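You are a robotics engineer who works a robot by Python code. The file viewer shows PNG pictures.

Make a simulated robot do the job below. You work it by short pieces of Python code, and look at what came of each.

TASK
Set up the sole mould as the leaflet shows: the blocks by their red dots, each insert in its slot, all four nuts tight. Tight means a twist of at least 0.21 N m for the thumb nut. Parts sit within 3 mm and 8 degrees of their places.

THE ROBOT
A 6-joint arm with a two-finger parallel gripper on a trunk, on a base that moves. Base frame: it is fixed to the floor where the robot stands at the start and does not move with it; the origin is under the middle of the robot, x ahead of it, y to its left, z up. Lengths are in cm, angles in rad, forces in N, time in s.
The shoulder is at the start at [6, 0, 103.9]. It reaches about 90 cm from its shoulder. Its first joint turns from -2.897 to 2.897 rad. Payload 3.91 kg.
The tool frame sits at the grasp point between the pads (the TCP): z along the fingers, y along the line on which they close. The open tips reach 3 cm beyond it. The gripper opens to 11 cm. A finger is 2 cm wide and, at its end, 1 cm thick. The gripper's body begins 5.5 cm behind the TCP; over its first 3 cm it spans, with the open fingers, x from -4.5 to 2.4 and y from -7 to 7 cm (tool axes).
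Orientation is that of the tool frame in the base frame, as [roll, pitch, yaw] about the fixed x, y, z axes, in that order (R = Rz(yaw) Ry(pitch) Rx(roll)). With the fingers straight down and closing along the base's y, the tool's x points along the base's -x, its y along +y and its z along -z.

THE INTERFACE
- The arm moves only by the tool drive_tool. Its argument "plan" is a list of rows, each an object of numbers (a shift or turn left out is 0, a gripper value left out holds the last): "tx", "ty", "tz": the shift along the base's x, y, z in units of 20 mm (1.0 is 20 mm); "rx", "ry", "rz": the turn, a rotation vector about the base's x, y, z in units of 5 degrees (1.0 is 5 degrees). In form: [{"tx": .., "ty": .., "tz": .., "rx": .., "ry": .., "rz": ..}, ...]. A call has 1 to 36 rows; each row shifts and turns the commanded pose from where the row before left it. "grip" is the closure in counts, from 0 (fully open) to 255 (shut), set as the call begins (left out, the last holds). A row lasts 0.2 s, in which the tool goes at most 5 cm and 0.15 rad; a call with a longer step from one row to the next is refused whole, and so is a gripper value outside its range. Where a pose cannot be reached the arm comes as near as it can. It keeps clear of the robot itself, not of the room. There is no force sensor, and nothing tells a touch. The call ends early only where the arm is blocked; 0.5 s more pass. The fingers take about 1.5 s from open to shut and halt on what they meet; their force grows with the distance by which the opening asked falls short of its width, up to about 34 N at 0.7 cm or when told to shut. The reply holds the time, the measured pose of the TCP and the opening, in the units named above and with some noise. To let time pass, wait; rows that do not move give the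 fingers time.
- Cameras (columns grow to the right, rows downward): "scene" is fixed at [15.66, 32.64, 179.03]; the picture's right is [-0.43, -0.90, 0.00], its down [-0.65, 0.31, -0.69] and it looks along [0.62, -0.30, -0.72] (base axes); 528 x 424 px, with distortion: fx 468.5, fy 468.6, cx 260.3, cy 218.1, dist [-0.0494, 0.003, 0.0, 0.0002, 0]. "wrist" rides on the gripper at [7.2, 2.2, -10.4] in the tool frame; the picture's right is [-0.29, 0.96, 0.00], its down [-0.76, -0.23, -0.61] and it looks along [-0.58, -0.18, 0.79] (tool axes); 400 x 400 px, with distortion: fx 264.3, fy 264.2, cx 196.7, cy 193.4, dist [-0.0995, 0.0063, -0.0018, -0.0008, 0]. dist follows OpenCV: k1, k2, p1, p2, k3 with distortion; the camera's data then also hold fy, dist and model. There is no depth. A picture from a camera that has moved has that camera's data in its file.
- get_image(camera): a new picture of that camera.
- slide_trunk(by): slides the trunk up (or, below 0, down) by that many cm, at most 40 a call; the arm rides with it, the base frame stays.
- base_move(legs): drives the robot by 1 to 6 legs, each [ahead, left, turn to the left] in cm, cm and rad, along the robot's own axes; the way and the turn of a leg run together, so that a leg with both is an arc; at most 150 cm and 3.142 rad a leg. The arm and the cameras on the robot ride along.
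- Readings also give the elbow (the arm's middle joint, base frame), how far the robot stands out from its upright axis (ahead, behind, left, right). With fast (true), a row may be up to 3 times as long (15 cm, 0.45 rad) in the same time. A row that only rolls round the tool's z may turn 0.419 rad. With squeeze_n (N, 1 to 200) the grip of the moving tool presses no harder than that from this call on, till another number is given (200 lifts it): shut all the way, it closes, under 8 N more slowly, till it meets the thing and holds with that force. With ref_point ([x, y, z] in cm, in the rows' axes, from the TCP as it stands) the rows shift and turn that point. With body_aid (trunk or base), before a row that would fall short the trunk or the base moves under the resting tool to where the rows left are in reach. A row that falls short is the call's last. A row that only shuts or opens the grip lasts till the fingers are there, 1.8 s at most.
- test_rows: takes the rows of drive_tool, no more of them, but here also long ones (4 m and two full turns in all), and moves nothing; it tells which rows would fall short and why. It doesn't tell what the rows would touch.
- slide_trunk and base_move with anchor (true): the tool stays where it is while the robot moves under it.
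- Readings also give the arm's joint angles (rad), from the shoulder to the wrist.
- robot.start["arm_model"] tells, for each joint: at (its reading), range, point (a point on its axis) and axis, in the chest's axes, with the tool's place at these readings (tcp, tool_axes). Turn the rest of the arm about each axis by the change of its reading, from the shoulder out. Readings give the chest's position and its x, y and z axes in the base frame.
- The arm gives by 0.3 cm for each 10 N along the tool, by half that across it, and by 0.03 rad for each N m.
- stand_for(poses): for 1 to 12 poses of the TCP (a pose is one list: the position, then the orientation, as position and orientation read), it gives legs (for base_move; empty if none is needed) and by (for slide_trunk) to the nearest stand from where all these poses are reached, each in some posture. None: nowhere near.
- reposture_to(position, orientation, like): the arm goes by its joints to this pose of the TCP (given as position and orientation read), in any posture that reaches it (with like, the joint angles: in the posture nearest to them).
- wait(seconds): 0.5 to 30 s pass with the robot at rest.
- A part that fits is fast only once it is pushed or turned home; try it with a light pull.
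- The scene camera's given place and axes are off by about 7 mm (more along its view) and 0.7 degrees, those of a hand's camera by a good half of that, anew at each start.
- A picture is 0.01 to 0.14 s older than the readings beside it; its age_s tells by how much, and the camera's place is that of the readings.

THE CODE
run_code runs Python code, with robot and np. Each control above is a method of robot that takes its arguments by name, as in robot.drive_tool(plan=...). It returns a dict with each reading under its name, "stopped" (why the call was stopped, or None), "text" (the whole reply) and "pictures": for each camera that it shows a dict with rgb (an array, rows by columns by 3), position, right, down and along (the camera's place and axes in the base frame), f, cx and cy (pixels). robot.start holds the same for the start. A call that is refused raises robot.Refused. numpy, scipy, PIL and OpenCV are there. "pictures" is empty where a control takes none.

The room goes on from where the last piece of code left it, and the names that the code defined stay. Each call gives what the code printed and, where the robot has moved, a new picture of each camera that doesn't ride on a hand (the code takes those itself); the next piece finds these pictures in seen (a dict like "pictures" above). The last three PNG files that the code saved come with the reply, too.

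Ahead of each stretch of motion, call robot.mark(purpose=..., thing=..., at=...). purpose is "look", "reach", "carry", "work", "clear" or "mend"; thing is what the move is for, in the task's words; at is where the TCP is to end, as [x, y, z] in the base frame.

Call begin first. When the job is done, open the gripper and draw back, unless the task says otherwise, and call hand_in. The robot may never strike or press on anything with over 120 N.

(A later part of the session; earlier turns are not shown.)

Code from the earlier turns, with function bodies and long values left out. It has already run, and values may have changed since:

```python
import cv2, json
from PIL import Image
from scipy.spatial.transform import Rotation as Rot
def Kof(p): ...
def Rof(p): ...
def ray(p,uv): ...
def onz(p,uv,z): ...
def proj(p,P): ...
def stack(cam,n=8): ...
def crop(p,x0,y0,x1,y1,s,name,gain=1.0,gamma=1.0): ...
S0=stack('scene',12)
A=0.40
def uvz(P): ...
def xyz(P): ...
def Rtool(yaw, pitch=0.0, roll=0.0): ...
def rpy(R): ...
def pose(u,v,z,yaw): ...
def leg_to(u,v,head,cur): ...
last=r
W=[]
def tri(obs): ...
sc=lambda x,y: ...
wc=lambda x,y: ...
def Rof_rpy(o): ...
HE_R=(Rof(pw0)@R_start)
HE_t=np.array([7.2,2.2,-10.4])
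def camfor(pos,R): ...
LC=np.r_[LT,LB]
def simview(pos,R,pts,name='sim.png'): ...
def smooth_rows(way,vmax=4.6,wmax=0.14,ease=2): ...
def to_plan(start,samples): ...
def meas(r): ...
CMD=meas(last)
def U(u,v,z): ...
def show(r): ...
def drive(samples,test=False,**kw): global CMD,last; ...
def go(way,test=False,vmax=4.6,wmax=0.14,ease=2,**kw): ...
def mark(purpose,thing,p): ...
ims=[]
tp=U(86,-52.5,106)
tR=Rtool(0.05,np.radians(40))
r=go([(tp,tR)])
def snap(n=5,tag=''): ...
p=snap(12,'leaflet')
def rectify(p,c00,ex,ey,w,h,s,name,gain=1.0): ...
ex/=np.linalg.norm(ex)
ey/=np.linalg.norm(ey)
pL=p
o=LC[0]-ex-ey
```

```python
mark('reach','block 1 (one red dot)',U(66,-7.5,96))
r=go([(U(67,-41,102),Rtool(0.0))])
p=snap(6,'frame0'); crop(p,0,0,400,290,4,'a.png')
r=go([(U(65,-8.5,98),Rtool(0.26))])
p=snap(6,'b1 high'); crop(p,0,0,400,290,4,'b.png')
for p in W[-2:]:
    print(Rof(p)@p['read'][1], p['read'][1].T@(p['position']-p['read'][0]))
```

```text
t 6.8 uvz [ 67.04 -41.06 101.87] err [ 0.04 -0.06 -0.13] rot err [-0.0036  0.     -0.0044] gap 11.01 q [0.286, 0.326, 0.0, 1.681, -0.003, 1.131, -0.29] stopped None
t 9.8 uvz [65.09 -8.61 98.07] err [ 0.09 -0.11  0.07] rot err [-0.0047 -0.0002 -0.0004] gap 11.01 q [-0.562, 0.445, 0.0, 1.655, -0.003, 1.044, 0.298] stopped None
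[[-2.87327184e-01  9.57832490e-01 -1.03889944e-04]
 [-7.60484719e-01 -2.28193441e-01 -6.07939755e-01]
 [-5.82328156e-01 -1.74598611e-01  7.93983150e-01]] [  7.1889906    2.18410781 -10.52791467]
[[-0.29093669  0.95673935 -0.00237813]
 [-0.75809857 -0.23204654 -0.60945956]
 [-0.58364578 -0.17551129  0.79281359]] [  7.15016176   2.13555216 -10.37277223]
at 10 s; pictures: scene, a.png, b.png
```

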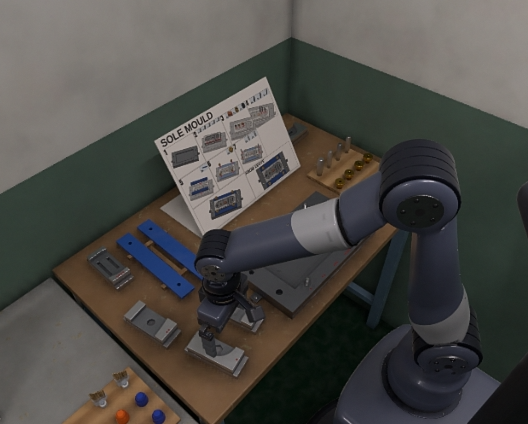

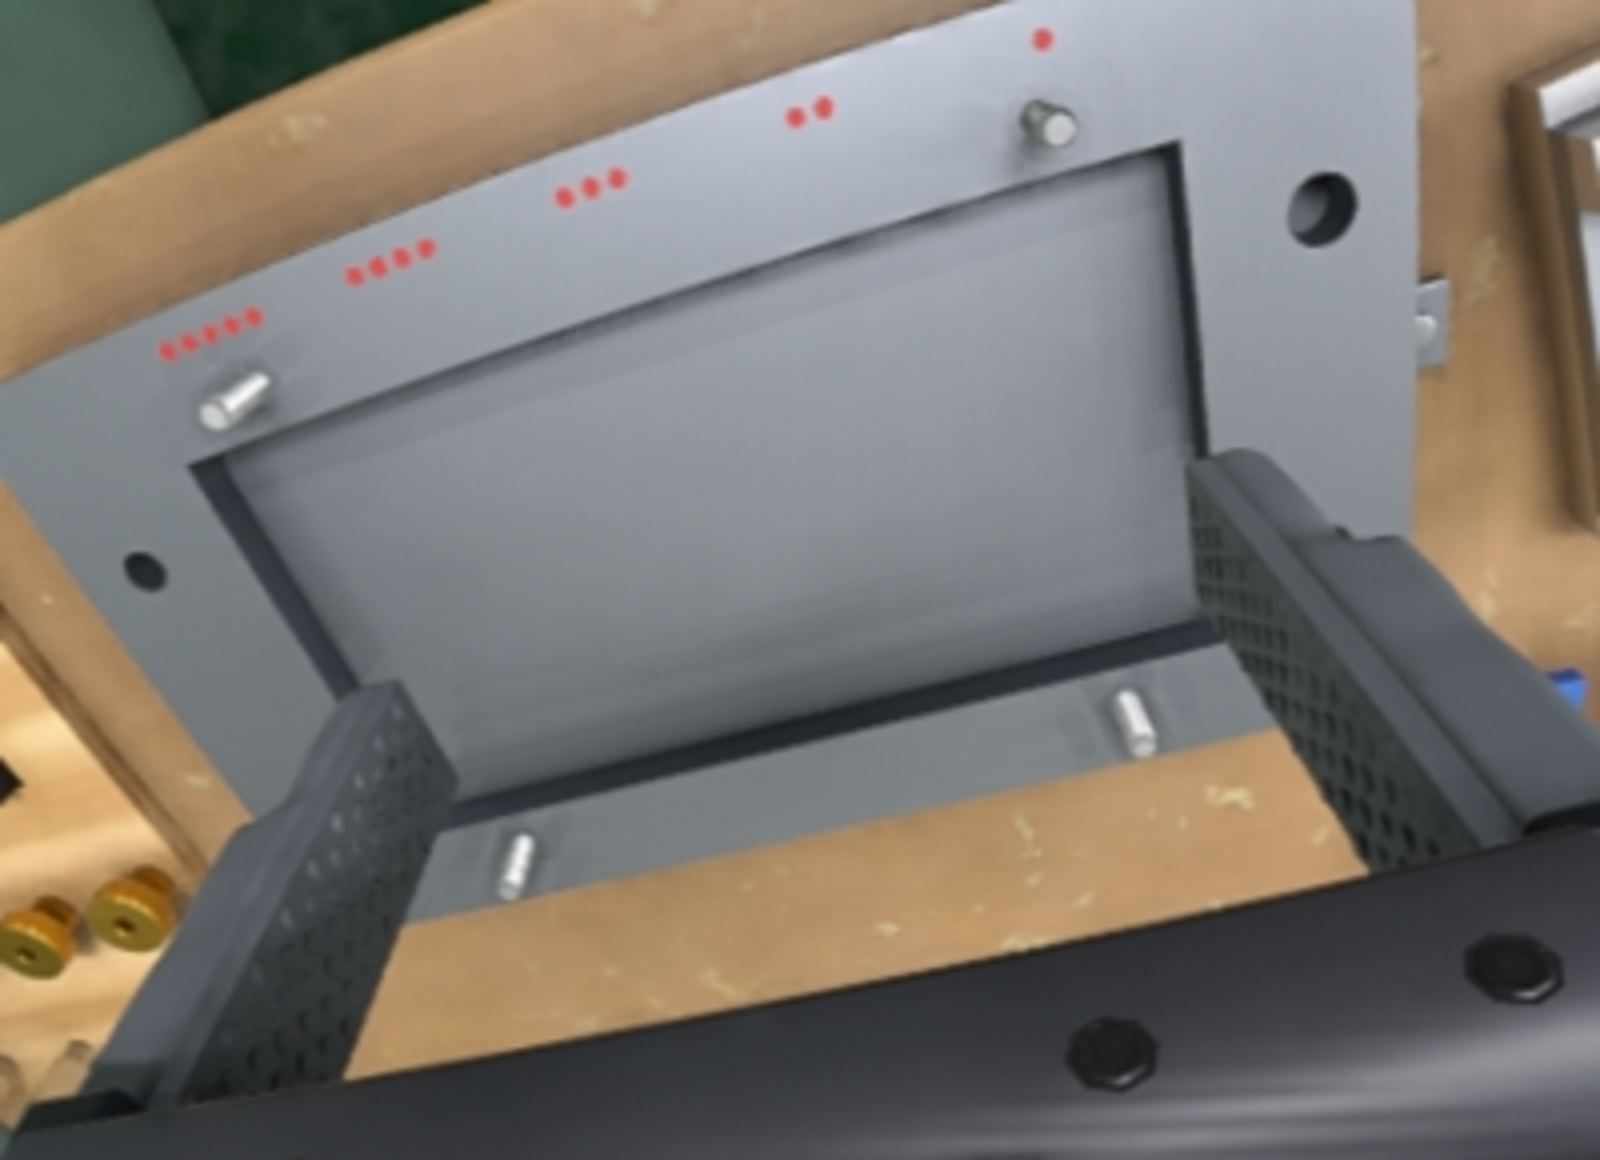

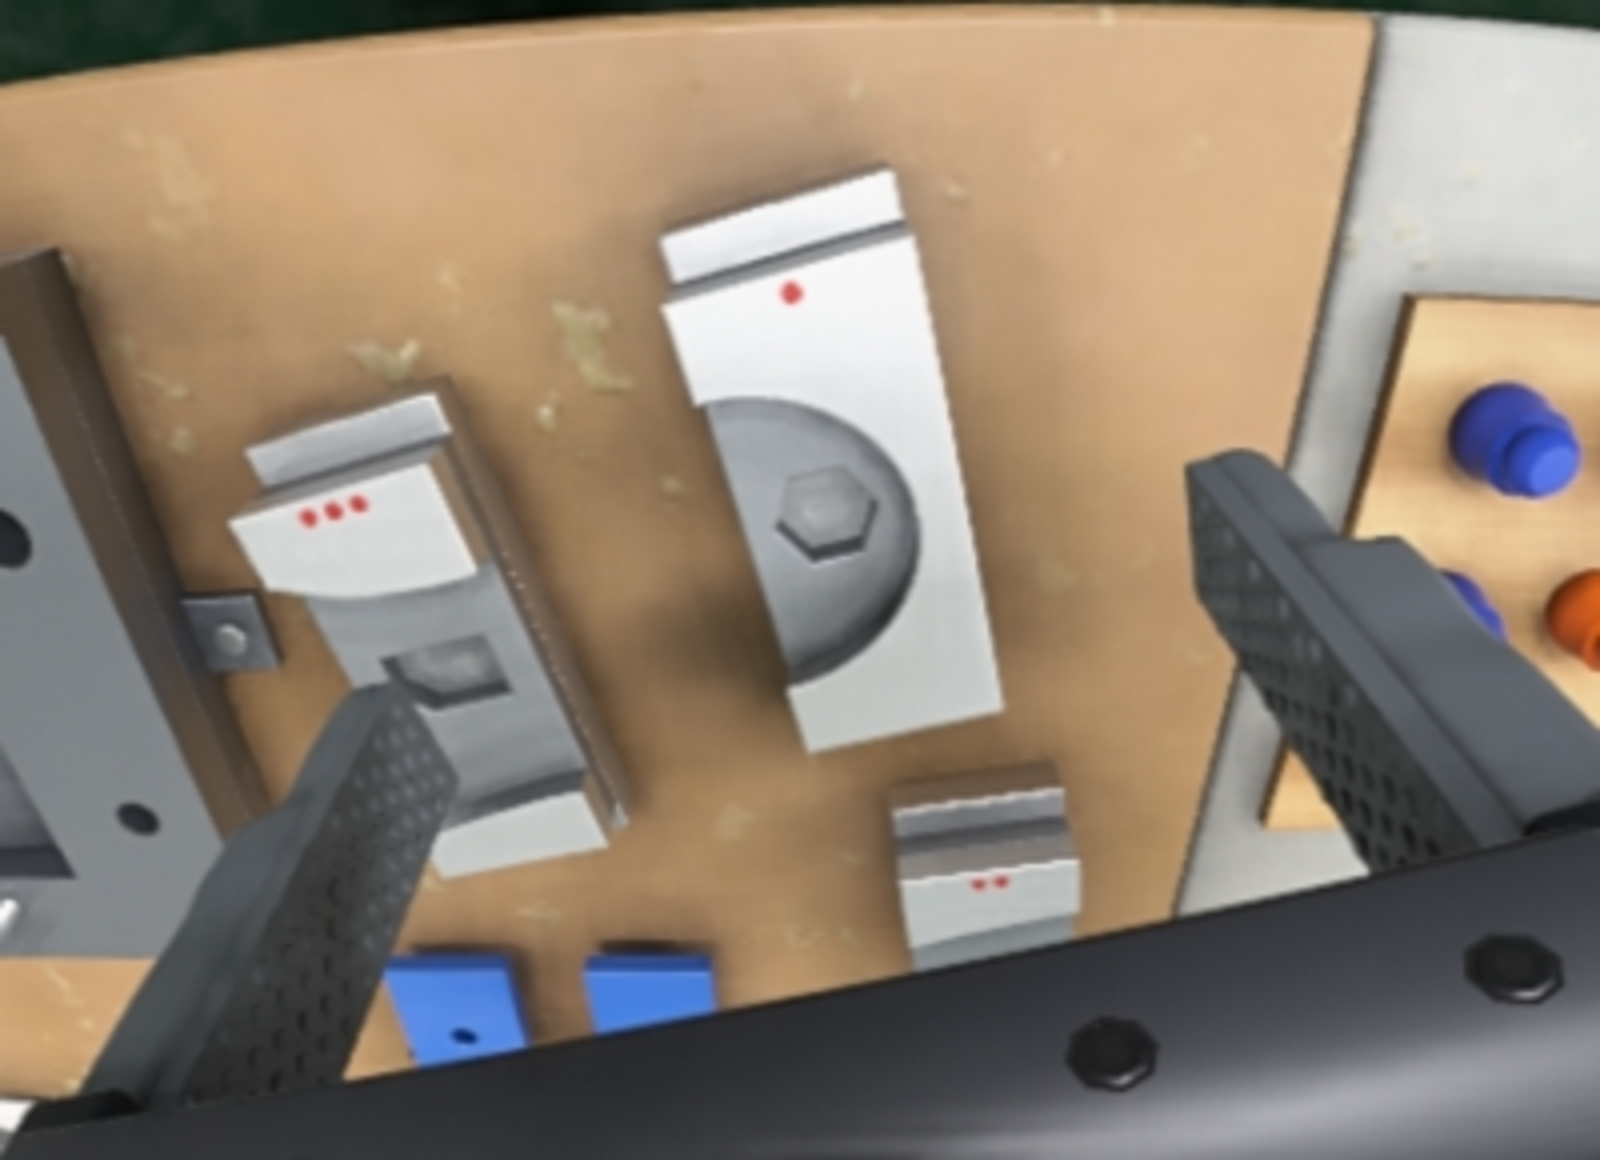

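```python
def toolfromcam(p):
    R=Rof(p).T@HE_R
    return np.array(p['position'])-R@HE_t,R
AM=robot.start['arm_model']
def fk(q):
    pos=np.array(AM['tcp'],float); R=np.array(AM['tool_axes'],float).T
    for j in range(6,-1,-1):
        ax=np.array(AM['axis'][j],float)
        if not ax.any(): continue
        Q=Rot.from_rotvec(ax/np.linalg.norm(ax)*(q[j]-AM['at'][j])).as_matrix(); c=np.array(AM['point'][j])
        pos=c+Q@(pos-c); R=Q@R
    return pos,R
for p in W[1:]:
    a,Ra=toolfromcam(p)
    print(p['tag'],'cam-cmd',uvz(a-p['cmd'][0]).round(3),uvz(Rot.from_matrix(Ra@p['cmd'][1].T).as_rotvec()).round(4),'read-cmd',uvz(p['read'][0]-p['cmd'][0]).round(3),uvz(Rot.from_matrix(p['read'][1]@p['cmd'][1].T).as_rotvec()).round(4))
for i in range(4):
    r=robot.wait(seconds=0.5); q=robot.get_image(camera='wrist')['pictures']['wrist']; a,Ra=toolfromcam(q)
    print(uvz(a).round(3),uvz(Rot.from_matrix(Ra@CMD[1].T).as_rotvec()).round(4),uvz(r['position']).round(3),uvz(Rot.from_matrix(meas(r)[1]@CMD[1].T).as_rotvec()).round(4),r['joint angles'],r['finger_gap'])
```

```text
leaflet cam-cmd [[ 0.247 -0.173 -0.077]] [[0.002  0.0045 0.0046]] read-cmd [[ 0.15  -0.144 -0.09 ]] [[0.001  0.0042 0.0006]]
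frame0 cam-cmd [[ 0.053 -0.038 -0.011]] [[-0.0026  0.0009 -0.0008]] read-cmd [[ 0.043 -0.059 -0.13 ]] [[-0.0036  0.     -0.0044]]
b1 high cam-cmd [[ 0.16  -0.125  0.049]] [[-0.0017 -0.0011 -0.0006]] read-cmd [[ 0.087 -0.105  0.07 ]] [[-0.0047 -0.0002 -0.0004]]
[[65.164 -8.616 98.049]] [[-0.0019 -0.0011 -0.0004]] [[65.1  -8.6  98.07]] [[-0.0047 -0.0002 -0.0004]] [-0.562, 0.445, 0.0, 1.655, -0.003, 1.044, 0.298] 11.01
[[65.164 -8.616 98.049]] [[-0.0019 -0.0011 -0.0004]] [[65.1  -8.6  98.07]] [[-0.0047 -0.0002 -0.0004]] [-0.562, 0.445, 0.0, 1.655, -0.003, 1.044, 0.298] 11.01
[[65.164 -8.616 98.049]] [[-0.0019 -0.0011 -0.0004]] [[65.1  -8.6  98.07]] [[-0.0047 -0.0002 -0.0004]] [-0.562, 0.445, 0.0, 1.655, -0.003, 1.044, 0.298] 11.01
[[65.164 -8.616 98.049]] [[-0.0019 -0.0011 -0.0004]] [[65.1  -8.6  98.07]] [[-0.0047 -0.0002 -0.0004]] [-0.562, 0.445, 0.0, 1.655, -0.003, 1.044, 0.298] 11.01
at 12 s; pictures: scene
```

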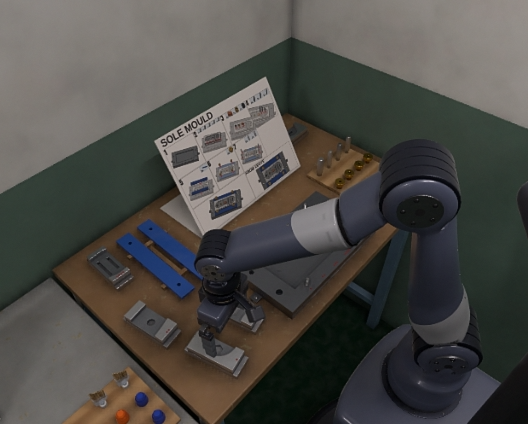

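```python
RA=Rot.from_euler('z',A).as_matrix()   # table -> base
def topview(p,u0,u1,v0,v1,z,s,name,gain=1.0,grid=1.0):
    # picture: up = +u, right = -v
    im=rectify(p,U(u1,v1,z),RA@np.array([0,-1.,0]),RA@np.array([-1.,0,0]),v1-v0,u1-u0,s,None,gain).copy()
    if grid:
        for u in np.arange(np.ceil(u0/grid)*grid,u1,grid):
            y=int((u1-u)*s); cv2.line(im,(0,y),(8,y),(255,255,0),1); cv2.putText(im,'%g'%u,(10,y+4),cv2.FONT_HERSHEY_SIMPLEX,0.4,(255,255,0),1)
        for v in np.arange(np.ceil(v0/grid)*grid,v1,grid):
            x=int((v1-v)*s); cv2.line(im,(x,0),(x,8),(255,255,0),1); cv2.putText(im,'%g'%v,(x-14,20),cv2.FONT_HERSHEY_SIMPLEX,0.4,(255,255,0),1)
    if name: Image.fromarray(im).save(name)
    return im
topview(W[2],59,85,-64,-23,84.7,38,'a.png')
topview(W[3],59,82,-24,0,84.7,55,'b.png')
crop(S0,180,320,260,385,18,'c.png',1.5)
```

```text
at 12 s; pictures: a.png, b.png, c.png
```

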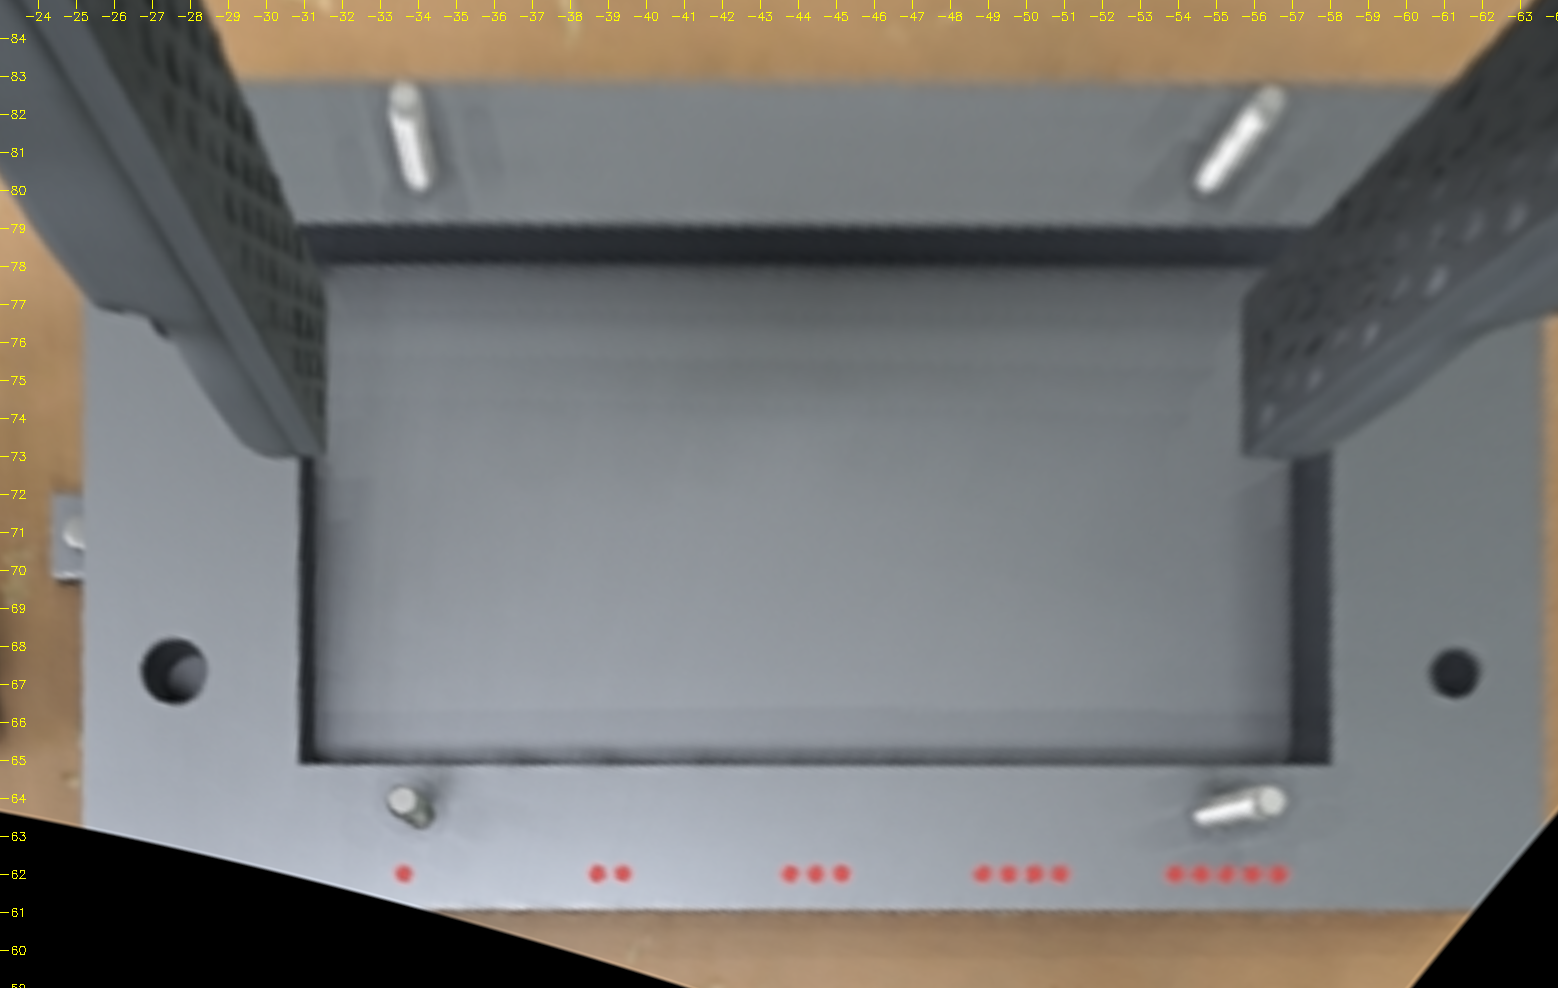

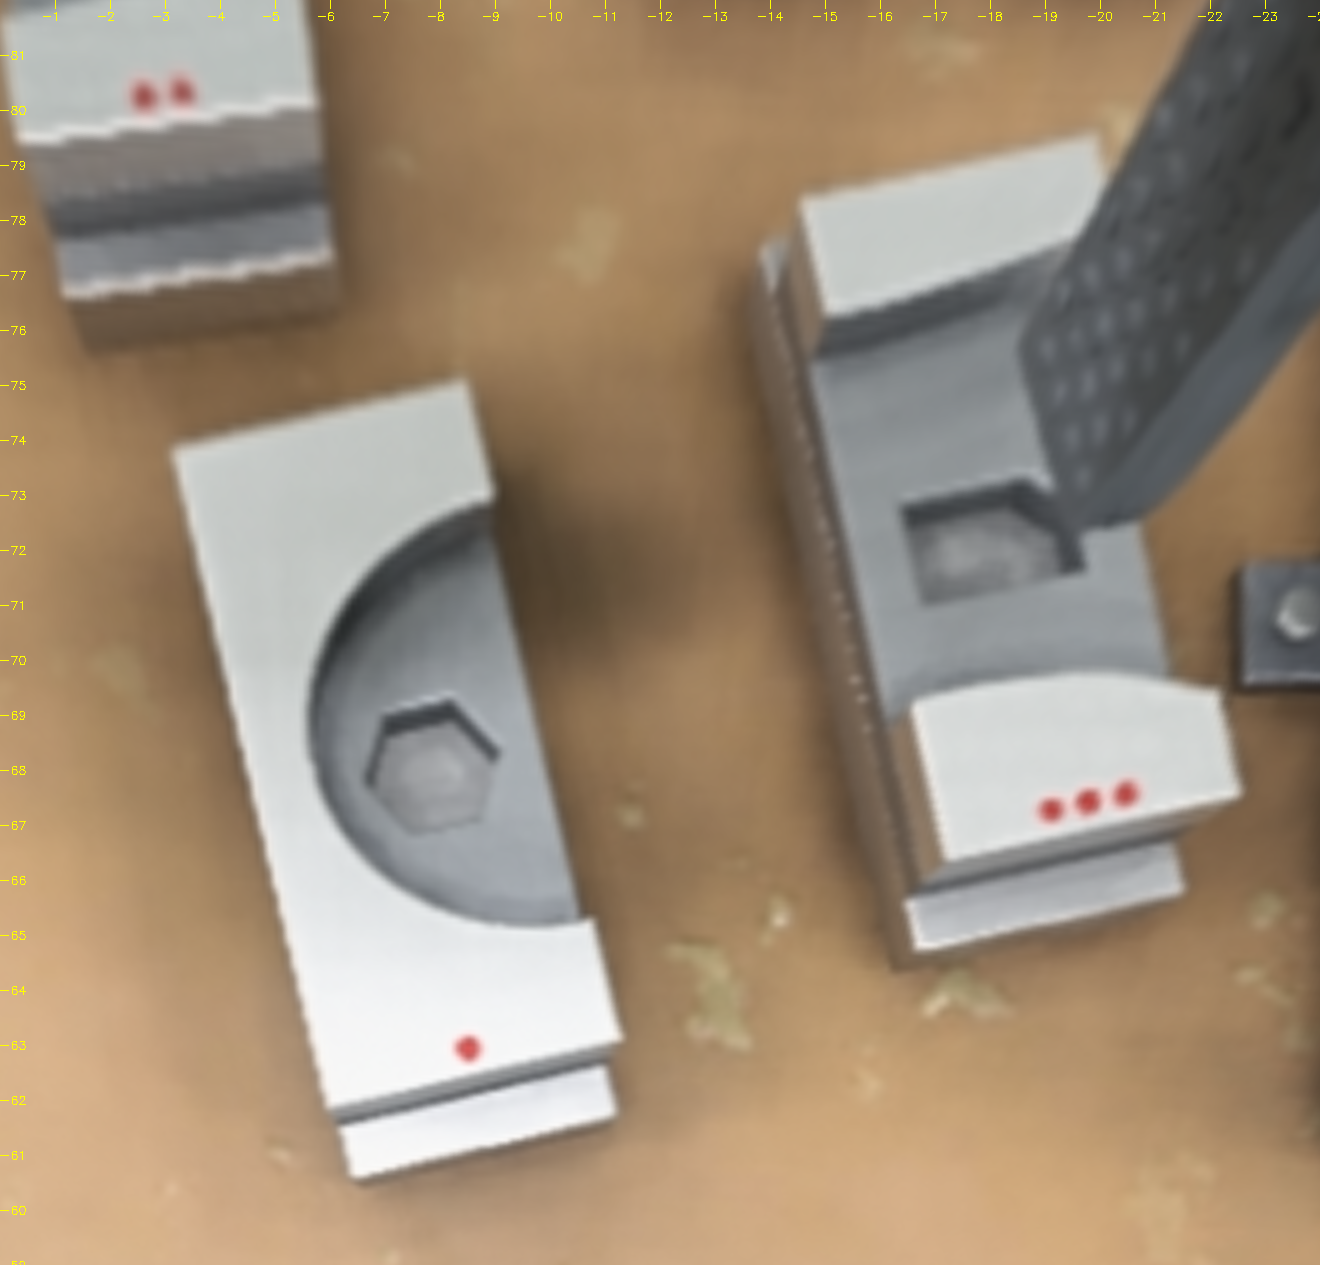

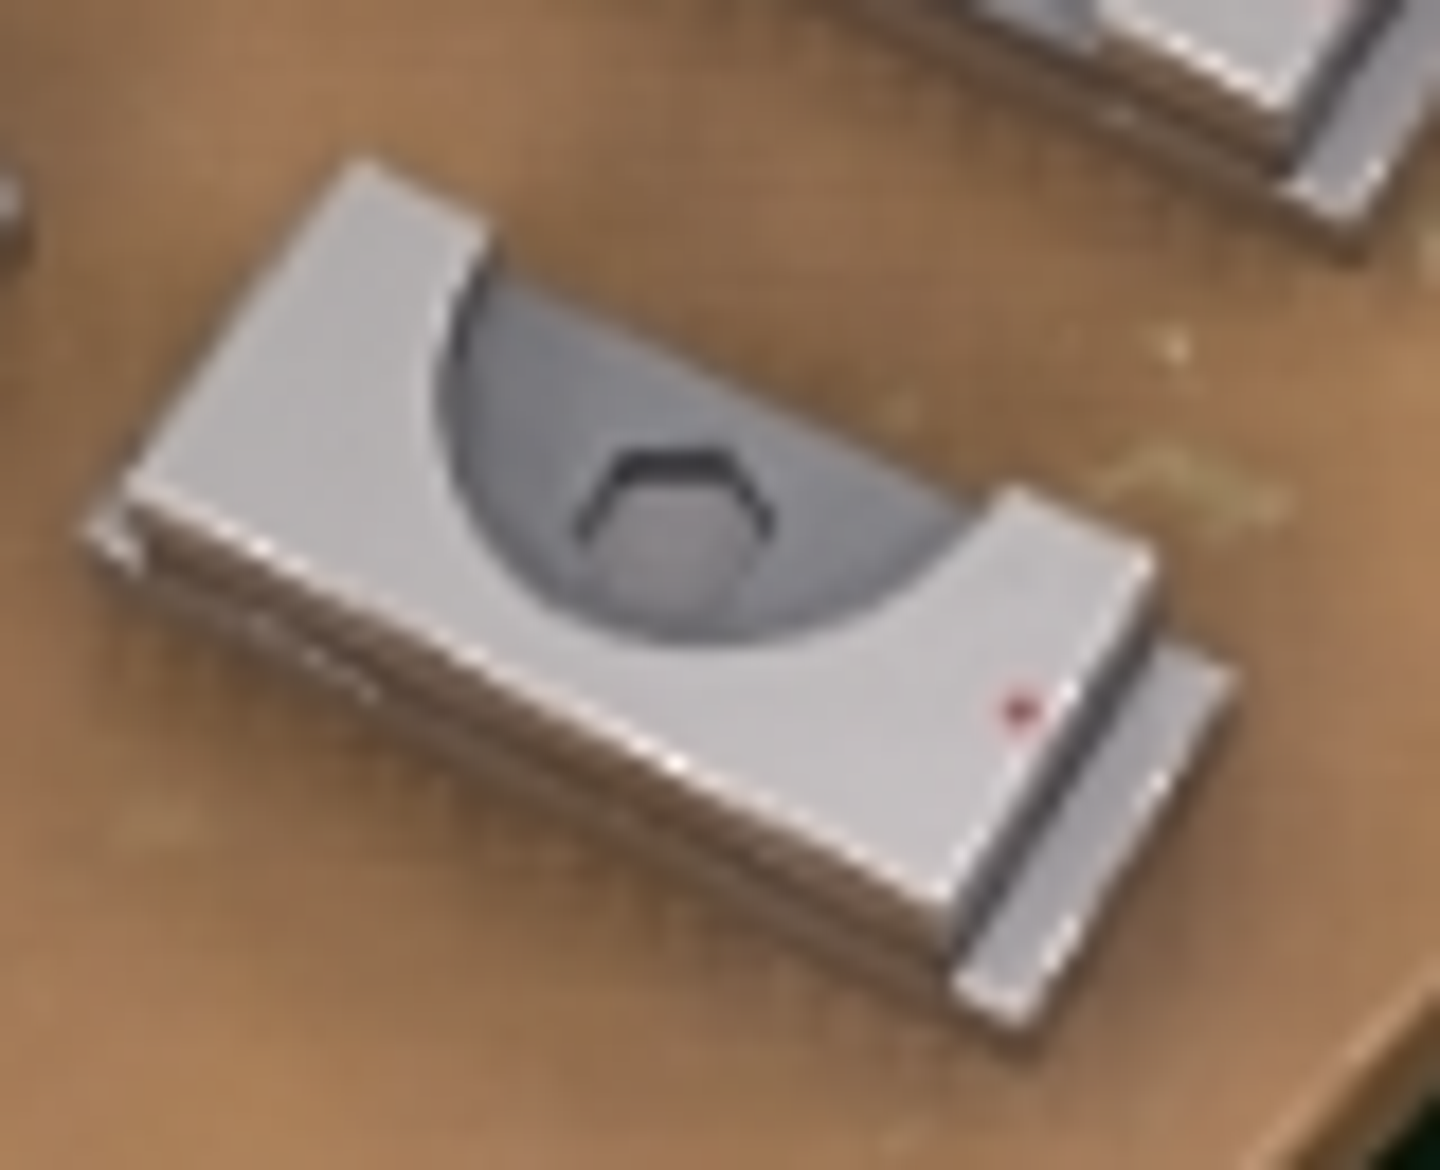

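```python
src=r'''
import numpy as np, cv2
from scipy.spatial.transform import Rotation as Rot
from scipy.optimize import least_squares
from scipy.ndimage import map_coordinates, gaussian_filter
from PIL import Image
def rv(v): return cv2.Rodrigues(np.array(v,float))[0]
def Rz(a): c,s=np.cos(a),np.sin(a); return np.array([[c,-s,0],[s,c,0],[0,0,1.]])
def pj(c,I):
    x=c[:,0]/c[:,2]; y=c[:,1]/c[:,2]; k1,k2,p1,p2,_=I['dist']; r2=x*x+y*y; f=1+k1*r2+k2*r2*r2
    return np.c_[(x*f+2*p1*x*y+p2*(r2+2*x*x))*I['f']+I['cx'],(y*f+p1*(r2+2*y*y)+2*p2*x*y)*I['fy']+I['cy']]
def line(a,b,n,m=0.08):
    t=np.linspace(m,1-m,n)[:,None]; a=np.array(a,float); b=np.array(b,float); d=(b-a)/np.linalg.norm(b-a)
    return a+(b-a)*t, np.tile(d,(n,1))
def circ(c,r,n,a0=0,a1=2*np.pi):
    t=a0+(a1-a0)*(np.arange(n)+.5)/n
    return np.array(c,float)+r*np.c_[np.cos(t),np.sin(t),0*t], np.c_[-np.sin(t),np.cos(t),0*t]
'''
open('fitlib.py','w').write(src); exec(src)
PAR={}; PRI={}
def par(n,v,s=None,mean=None):
    PAR[n]=float(v)
    if s is not None: PRI[n]=(float(v if mean is None else mean),s)
    else: PRI.pop(n,None)
for k in 'xyz': par('he_t'+k,0,0.35); par('he_r'+k,0,0.006); par('sc_t'+k,0,0.8); par('sc_r'+k,0,0.01)
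def fuse(p):
    a,Ra=toolfromcam(p); out_p=a; out_R=Ra
    if 'read' in p:
        b,Rb=p['read']; out_p=(a+b)/2; out_R=Rot.from_rotvec(0.5*Rot.from_matrix(Rb@Ra.T).as_rotvec()).as_matrix()@Ra
    return RA.T@out_p, RA.T@out_R
VIEWS={}
def addview(name,p,cam='wrist'):
    v=dict(name=name,p=p,cam=cam,rgb=p['rgb'].astype(float),I={k:p[k] for k in ('f','fy','cx','cy','dist')})
    v['lin']=[gaussian_filter(v['rgb'][...,i],0.5) for i in range(3)]
    if cam=='wrist':
        v['tool']=fuse(p); v['gap']=p.get('gap',11.01)
        for k in 'xyz': par(name+'_t'+k,0,0.035); par(name+'_r'+k,0,0.0013)
    VIEWS[name]=v; return v
def g3(P,n): return np.array([P[n+'x'],P[n+'y'],P[n+'z']])
def toolpose(v,P):
    t,R=v['tool']; n=v['name']
    return t+g3(P,n+'_t'), rv(g3(P,n+'_r'))@R
def campose(v,P):
    if v['cam']=='scene':
        return RA.T@v['p']['position']+g3(P,'sc_t'), rv(g3(P,'sc_r'))@Rof(v['p'])@RA
    t,R=toolpose(v,P)
    return t+R@(HE_t+g3(P,'he_t')), rv(g3(P,'he_r'))@HE_R@R.T
def vproj(v,X,P=None):
    o,Rc=campose(v,PAR if P is None else P); return pj((np.array(X,float).reshape(-1,3)-o)@Rc.T,v['I'])
def vcam(v):
    o,Rc=campose(v,PAR); Rb=Rc@RA.T
    q=dict(v['p']); q.update(position=RA@o,right=Rb[0],down=Rb[1],along=Rb[2]); return q
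def vonz(v,px,z): return uvz(onz(vcam(v),px,z))
# objects: name -> (shape fn, pose fn)
OBJ={}
def planar(n):
    return lambda P,v:(np.array([P[n+'_u'],P[n+'_v'],P[n+'_z']]),Rz(P[n+'_a']))
def held(n):
    def f(P,v):
        t,R=toolpose(v,P); return t+R@g3(P,n+'_t'), R@np.diag([-1.,1,-1])@rv(g3(P,n+'_r'))
    return f
def shape_frame(P,v):
    a,b,pa,pb,d=P['Fa'],P['Fb'],P['Fpa'],P['Fpb'],P['Fd']; C={}
    C['oN']=line((-a,-b,0),(-a,b,0),24,.03); C['oF']=line((a,-b,0),(a,b,0),24,.03); C['oL']=line((-a,b,0),(a,b,0),16,.04); C['oR']=line((-a,-b,0),(a,-b,0),16,.04)
    C['pN']=line((-pa,-pb,0),(-pa,pb,0),24,.03); C['pF']=line((pa,-pb,0),(pa,pb,0),24,.03); C['pL']=line((-pa,pb,0),(pa,pb,0),16,.06); C['pR']=line((-pa,-pb,0),(pa,-pb,0),16,.06)
    C['bF']=line((pa,-pb,-d),(pa,pb,-d),14); C['bL']=line((-pa,pb,-d),(pa,pb,-d),10); C['bR']=line((-pa,-pb,-d),(pa,-pb,-d),10)
    for k,(su,sv) in dict(NL=(-1,1),NR=(-1,-1),FL=(1,1),FR=(1,-1)).items():
        C['h'+k]=circ((su*P['Fhu'],sv*P['Fhv'],0),P['FhR'] if k=='NL' else P['Fhr'],14)
        C['s'+k]=circ((su*P['Fsu'],sv*P['Fsv'],P['Fsh']),P['Fsr'],10)
    for i in range(5):
        for j in range(i+1): C['d%d%d'%(i+1,j)]=circ((P['Fdu'],(2-i)*P['Fpitch']+(i/2-j)*P['Fds'],0.0),P['Fdr'],6)
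    return C
for n,x in dict(F_u=71.98,F_v=-44.45,F_z=84.7,F_a=0.0,Fa=10.93,Fb=19.27,Fpa=7.08,Fpb=13.58,Fd=1.5,Fhu=4.7,Fhv=16.87,FhR=.88,Fhr=.66,Fsu=8.45,Fsv=10.35,Fsh=2.3,Fsr=.36,Fdu=-9.97,Fpitch=5.41,Fds=.68,Fdr=.23).items(): par(n,x,0.05 if n=='F_a' else 2.0)
OBJ['F']=(shape_frame,planar('F'))
def shape_fing(P,v):
    g=v['gap']/2+P['Gg']; w=P['Gw']; z=P['Gz']; C={}
    for k,s in (('P',1),('M',-1)):
        C['tip'+k]=line((-w,s*g,z),(w,s*g,z),8,.2)
        C['back'+k]=line((-w,s*g,z-0.3),(-w-P['Gtap'],s*g,z-3.5),10)
    return C
par('Gg',0,0.02); par('Gw',0.95,0.2); par('Gz',3.0,0.03); par('Gtap',0,0.1)
OBJ['G']=(shape_fing,lambda P,v:toolpose(v,P))
def curves(o,v,P):
    sh,po=OBJ[o]; t,R=po(P,v); return {k:(X@R.T+t,T@R.T) for k,(X,T) in sh(P,v).items()}
def gripmask(v):
    m=np.zeros((400,400),np.uint8)
    cv2.fillPoly(m,[np.array([(0,283),(86,267),(343,215),(400,203),(400,400),(0,400)])],1)
    t,R=toolpose(v,PAR); g=v['gap']/2
    for s in (1,-1):
        for (z0,z1,w,th) in ((3.05,0.3,1.08,1.1),(0.6,-5,1.12,2.0)):
            X=np.array([(x,s*y,z) for x in (-w,w) for y in (g-0.05,g+th) for z in (z0,z1)])
            q=vproj(v,X@R.T+t); cv2.fillConvexPoly(m,cv2.convexHull(np.clip(q,-500,900).round().astype(np.int32)),1)
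    return cv2.dilate(m,np.ones((5,5),np.uint8))
def match(k,pats): return any(k==p or (p.endswith('*') and k.startswith(p[:-1])) for p in pats)
def hullmask(v,X,m=None,dil=3):
    mm=np.zeros(v['rgb'].shape[:2],np.uint8)
    cv2.fillConvexPoly(mm,cv2.convexHull(np.clip(vproj(v,X),-900,1300).round().astype(np.int32)),1)
    mm=cv2.dilate(mm,np.ones((2*dil+1,2*dil+1),np.uint8))
    return mm if m is None else (m|mm)
OBS={}
def measure(vn,o,pats,rng=2.5,thr=4.0,mask=None,sig=0.3,pol=None):
    v=VIEWS[vn]; C=curves(o,v,PAR); H,Wd=v['rgb'].shape[:2]
    m=np.zeros((H,Wd),np.uint8)
    if v['cam']=='wrist' and o!='G': m=gripmask(v)
    if mask is not None: m=m|mask
    out={}; s=np.arange(-rng-1,rng+1.01,0.25)
    for k,(X,T) in C.items():
        if not match(k,pats): continue
        q=vproj(v,X); t=vproj(v,X+T*0.02)-q; t/=np.linalg.norm(t,axis=1,keepdims=True); n=np.c_[-t[:,1],t[:,0]]
        idx=[];M=[];N=[]
        for i in range(len(q)):
            x,y=q[i]
            if not(3<x<Wd-4 and 3<y<H-4) or m[int(round(y)),int(round(x))]: continue
            offs=(-0.8,0,0.8) if len(q)>6 and np.allclose(T[0],T[-1]) else (0,)
            prof=np.mean([[map_coordinates(ch,[y+s*n[i,1]+a*t[i,1],x+s*n[i,0]+a*t[i,0]],order=3,mode='nearest',prefilter=False) for ch in v['lin']] for a in offs],0)
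            gv=(prof[:,4:]-prof[:,:-4]); g=np.linalg.norm(gv,axis=0)/1.732; ss=s[2:-2]
            if pol and k in pol: g=np.where(gv.sum(0)*pol[k]>0,g,0)
            gw=g*np.exp(-0.5*(ss/(rng*1.2))**2)
            pk=[j for j in range(1,len(g)-1) if g[j]>=g[j-1] and g[j]>g[j+1] and g[j]>thr]
            if not pk: continue
            j=max(pk,key=lambda j:gw[j]); den=g[j-1]-2*g[j]+g[j+1]; d=ss[j]+(0.25*0.5*(g[j-1]-g[j+1])/den if den<0 else 0)
            idx.append(i); M.append(q[i]+d*n[i]); N.append(n[i])
        if idx: out[k]=(np.array(idx),np.array(M),np.array(N))
    OBS[(vn,o)]=dict(d=out,sig=sig,args=dict(pats=pats,thr=thr,mask=mask,sig=sig,pol=pol))
    return sum(len(x[0]) for x in out.values())
def resid1(key,P):
    vn,o=key; v=VIEWS[vn]; ob=OBS[key]
    if not ob['d']: return np.zeros(0)
    sh,po=OBJ[o]; t,R=po(P,v); C=sh(P,v)
    X=np.vstack([C[k][0][i] for k,(i,M,N) in ob['d'].items()])@R.T+t
    M=np.vstack([x[1] for x in ob['d'].values()]); N=np.vstack([x[2] for x in ob['d'].values()])
    return ((vproj(v,X,P)-M)*N).sum(1)/ob['sig']
class Rec(dict):
    def __getitem__(s,k): s.used.add(k); return dict.__getitem__(s,k)
SD={}
def solve(keys=None,free=None,iters=6,fixed=(),verbose=True):
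    keys=list(OBS) if keys is None else keys
    dep={}
    for key in keys:
        r=Rec(PAR); r.used=set(); resid1(key,r); dep[key]=r.used
    names=sorted(set().union(*dep.values()))
    if free is not None: names=[n for n in names if match(n,free)]
    names=[n for n in names if not match(n,fixed)]
    ix={n:i for i,n in enumerate(names)}
    for it in range(iters):
        Hs=np.zeros((len(names),)*2); b=np.zeros(len(names))
        for key in keys:
            r0=resid1(key,PAR)
            if not len(r0): continue
            nn=[n for n in dep[key] if n in ix]; J=np.zeros((len(r0),len(nn)))
            for j,n in enumerate(nn):
                P=dict(PAR); P[n]+=1e-5; J[:,j]=(resid1(key,P)-r0)/1e-5
            c=max(1.2,1.5*np.median(np.abs(r0)))
            wt=1/(1+(r0/c)**2); ii=[ix[n] for n in nn]
            Hs[np.ix_(ii,ii)]+=J.T@(J*wt[:,None]); b[ii]+=J.T@(r0*wt)
        for n,i in ix.items():
            mu,s=PRI.get(n,(PAR[n],5.0)); Hs[i,i]+=1/s**2; b[i]+=(PAR[n]-mu)/s**2
        dx=-np.linalg.solve(Hs,b)
        for n,i in ix.items(): PAR[n]+=dx[i]
        if np.abs(dx).max()<2e-4: break
    cov=np.linalg.inv(Hs)
    for n,i in ix.items(): SD[n]=np.sqrt(cov[i,i])
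    if verbose: print('  '.join('%s/%s n%d med%.2f'%(k[0],k[1],len(resid1(k,PAR)),np.median(np.abs(resid1(k,PAR)))*OBS[k]['sig']) for k in keys if len(resid1(k,PAR))))
def remeasure(keys=None,rng=1.5):
    for key in (list(OBS) if keys is None else keys): measure(key[0],key[1],rng=rng,**OBS[key]['args'])
def pp(*pats): print(' '.join('%s=%.4g(%.2g)'%(n,PAR[n],SD.get(n,0)) if abs(PAR[n])<10 else '%s=%.3f(%.2g)'%(n,PAR[n],SD.get(n,0)) for n in PAR if match(n,pats)))
def overlay(vn,objs,name,box=None,s=4,gain=1.0,extra=None,allc=False):
    v=VIEWS[vn]; H,Wd=v['rgb'].shape[:2]; x0,y0,x1,y1=box or (0,0,Wd,min(H,290) if v['cam']=='wrist' else H)
    im=np.array(Image.fromarray(np.clip(v['rgb']*gain,0,255).astype(np.uint8)).crop((x0,y0,x1,y1)).resize(((x1-x0)*s,(y1-y0)*s),Image.BICUBIC))
    f=lambda q:tuple(np.clip(((q+.5-[x0,y0])*s-.5),-5000,5000).round().astype(int).tolist())
    for o in objs:
        ob=OBS.get((vn,o))
        for k,(X,T) in curves(o,v,PAR).items():
            if ob and not allc and not match(k,ob['args']['pats']): continue
            for q in vproj(v,X): cv2.circle(im,f(q),1,(0,255,0),-1)
        if ob:
            for k,(i,M,N) in ob['d'].items():
                for q in M: cv2.circle(im,f(q),1,(255,0,255),-1)
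    if extra is not None:
        for q in vproj(v,extra): cv2.circle(im,f(q),1,(255,255,0),-1)
    if name: Image.fromarray(im).save(name)
    return im
addview('S0',S0,'scene'); addview('w0',W[0]); addview('w2',W[2]); addview('w3',W[3])
VIEWS['w0']['p']['gap']=11.01
overlay('w2',['F','G'],'a.png'); overlay('w3',['F','G'],'b.png'); overlay('S0',['F'],'c.png',(220,180,385,325),8,1.7)
```

```text
at 12 s; pictures: a.png, b.png, c.png
```

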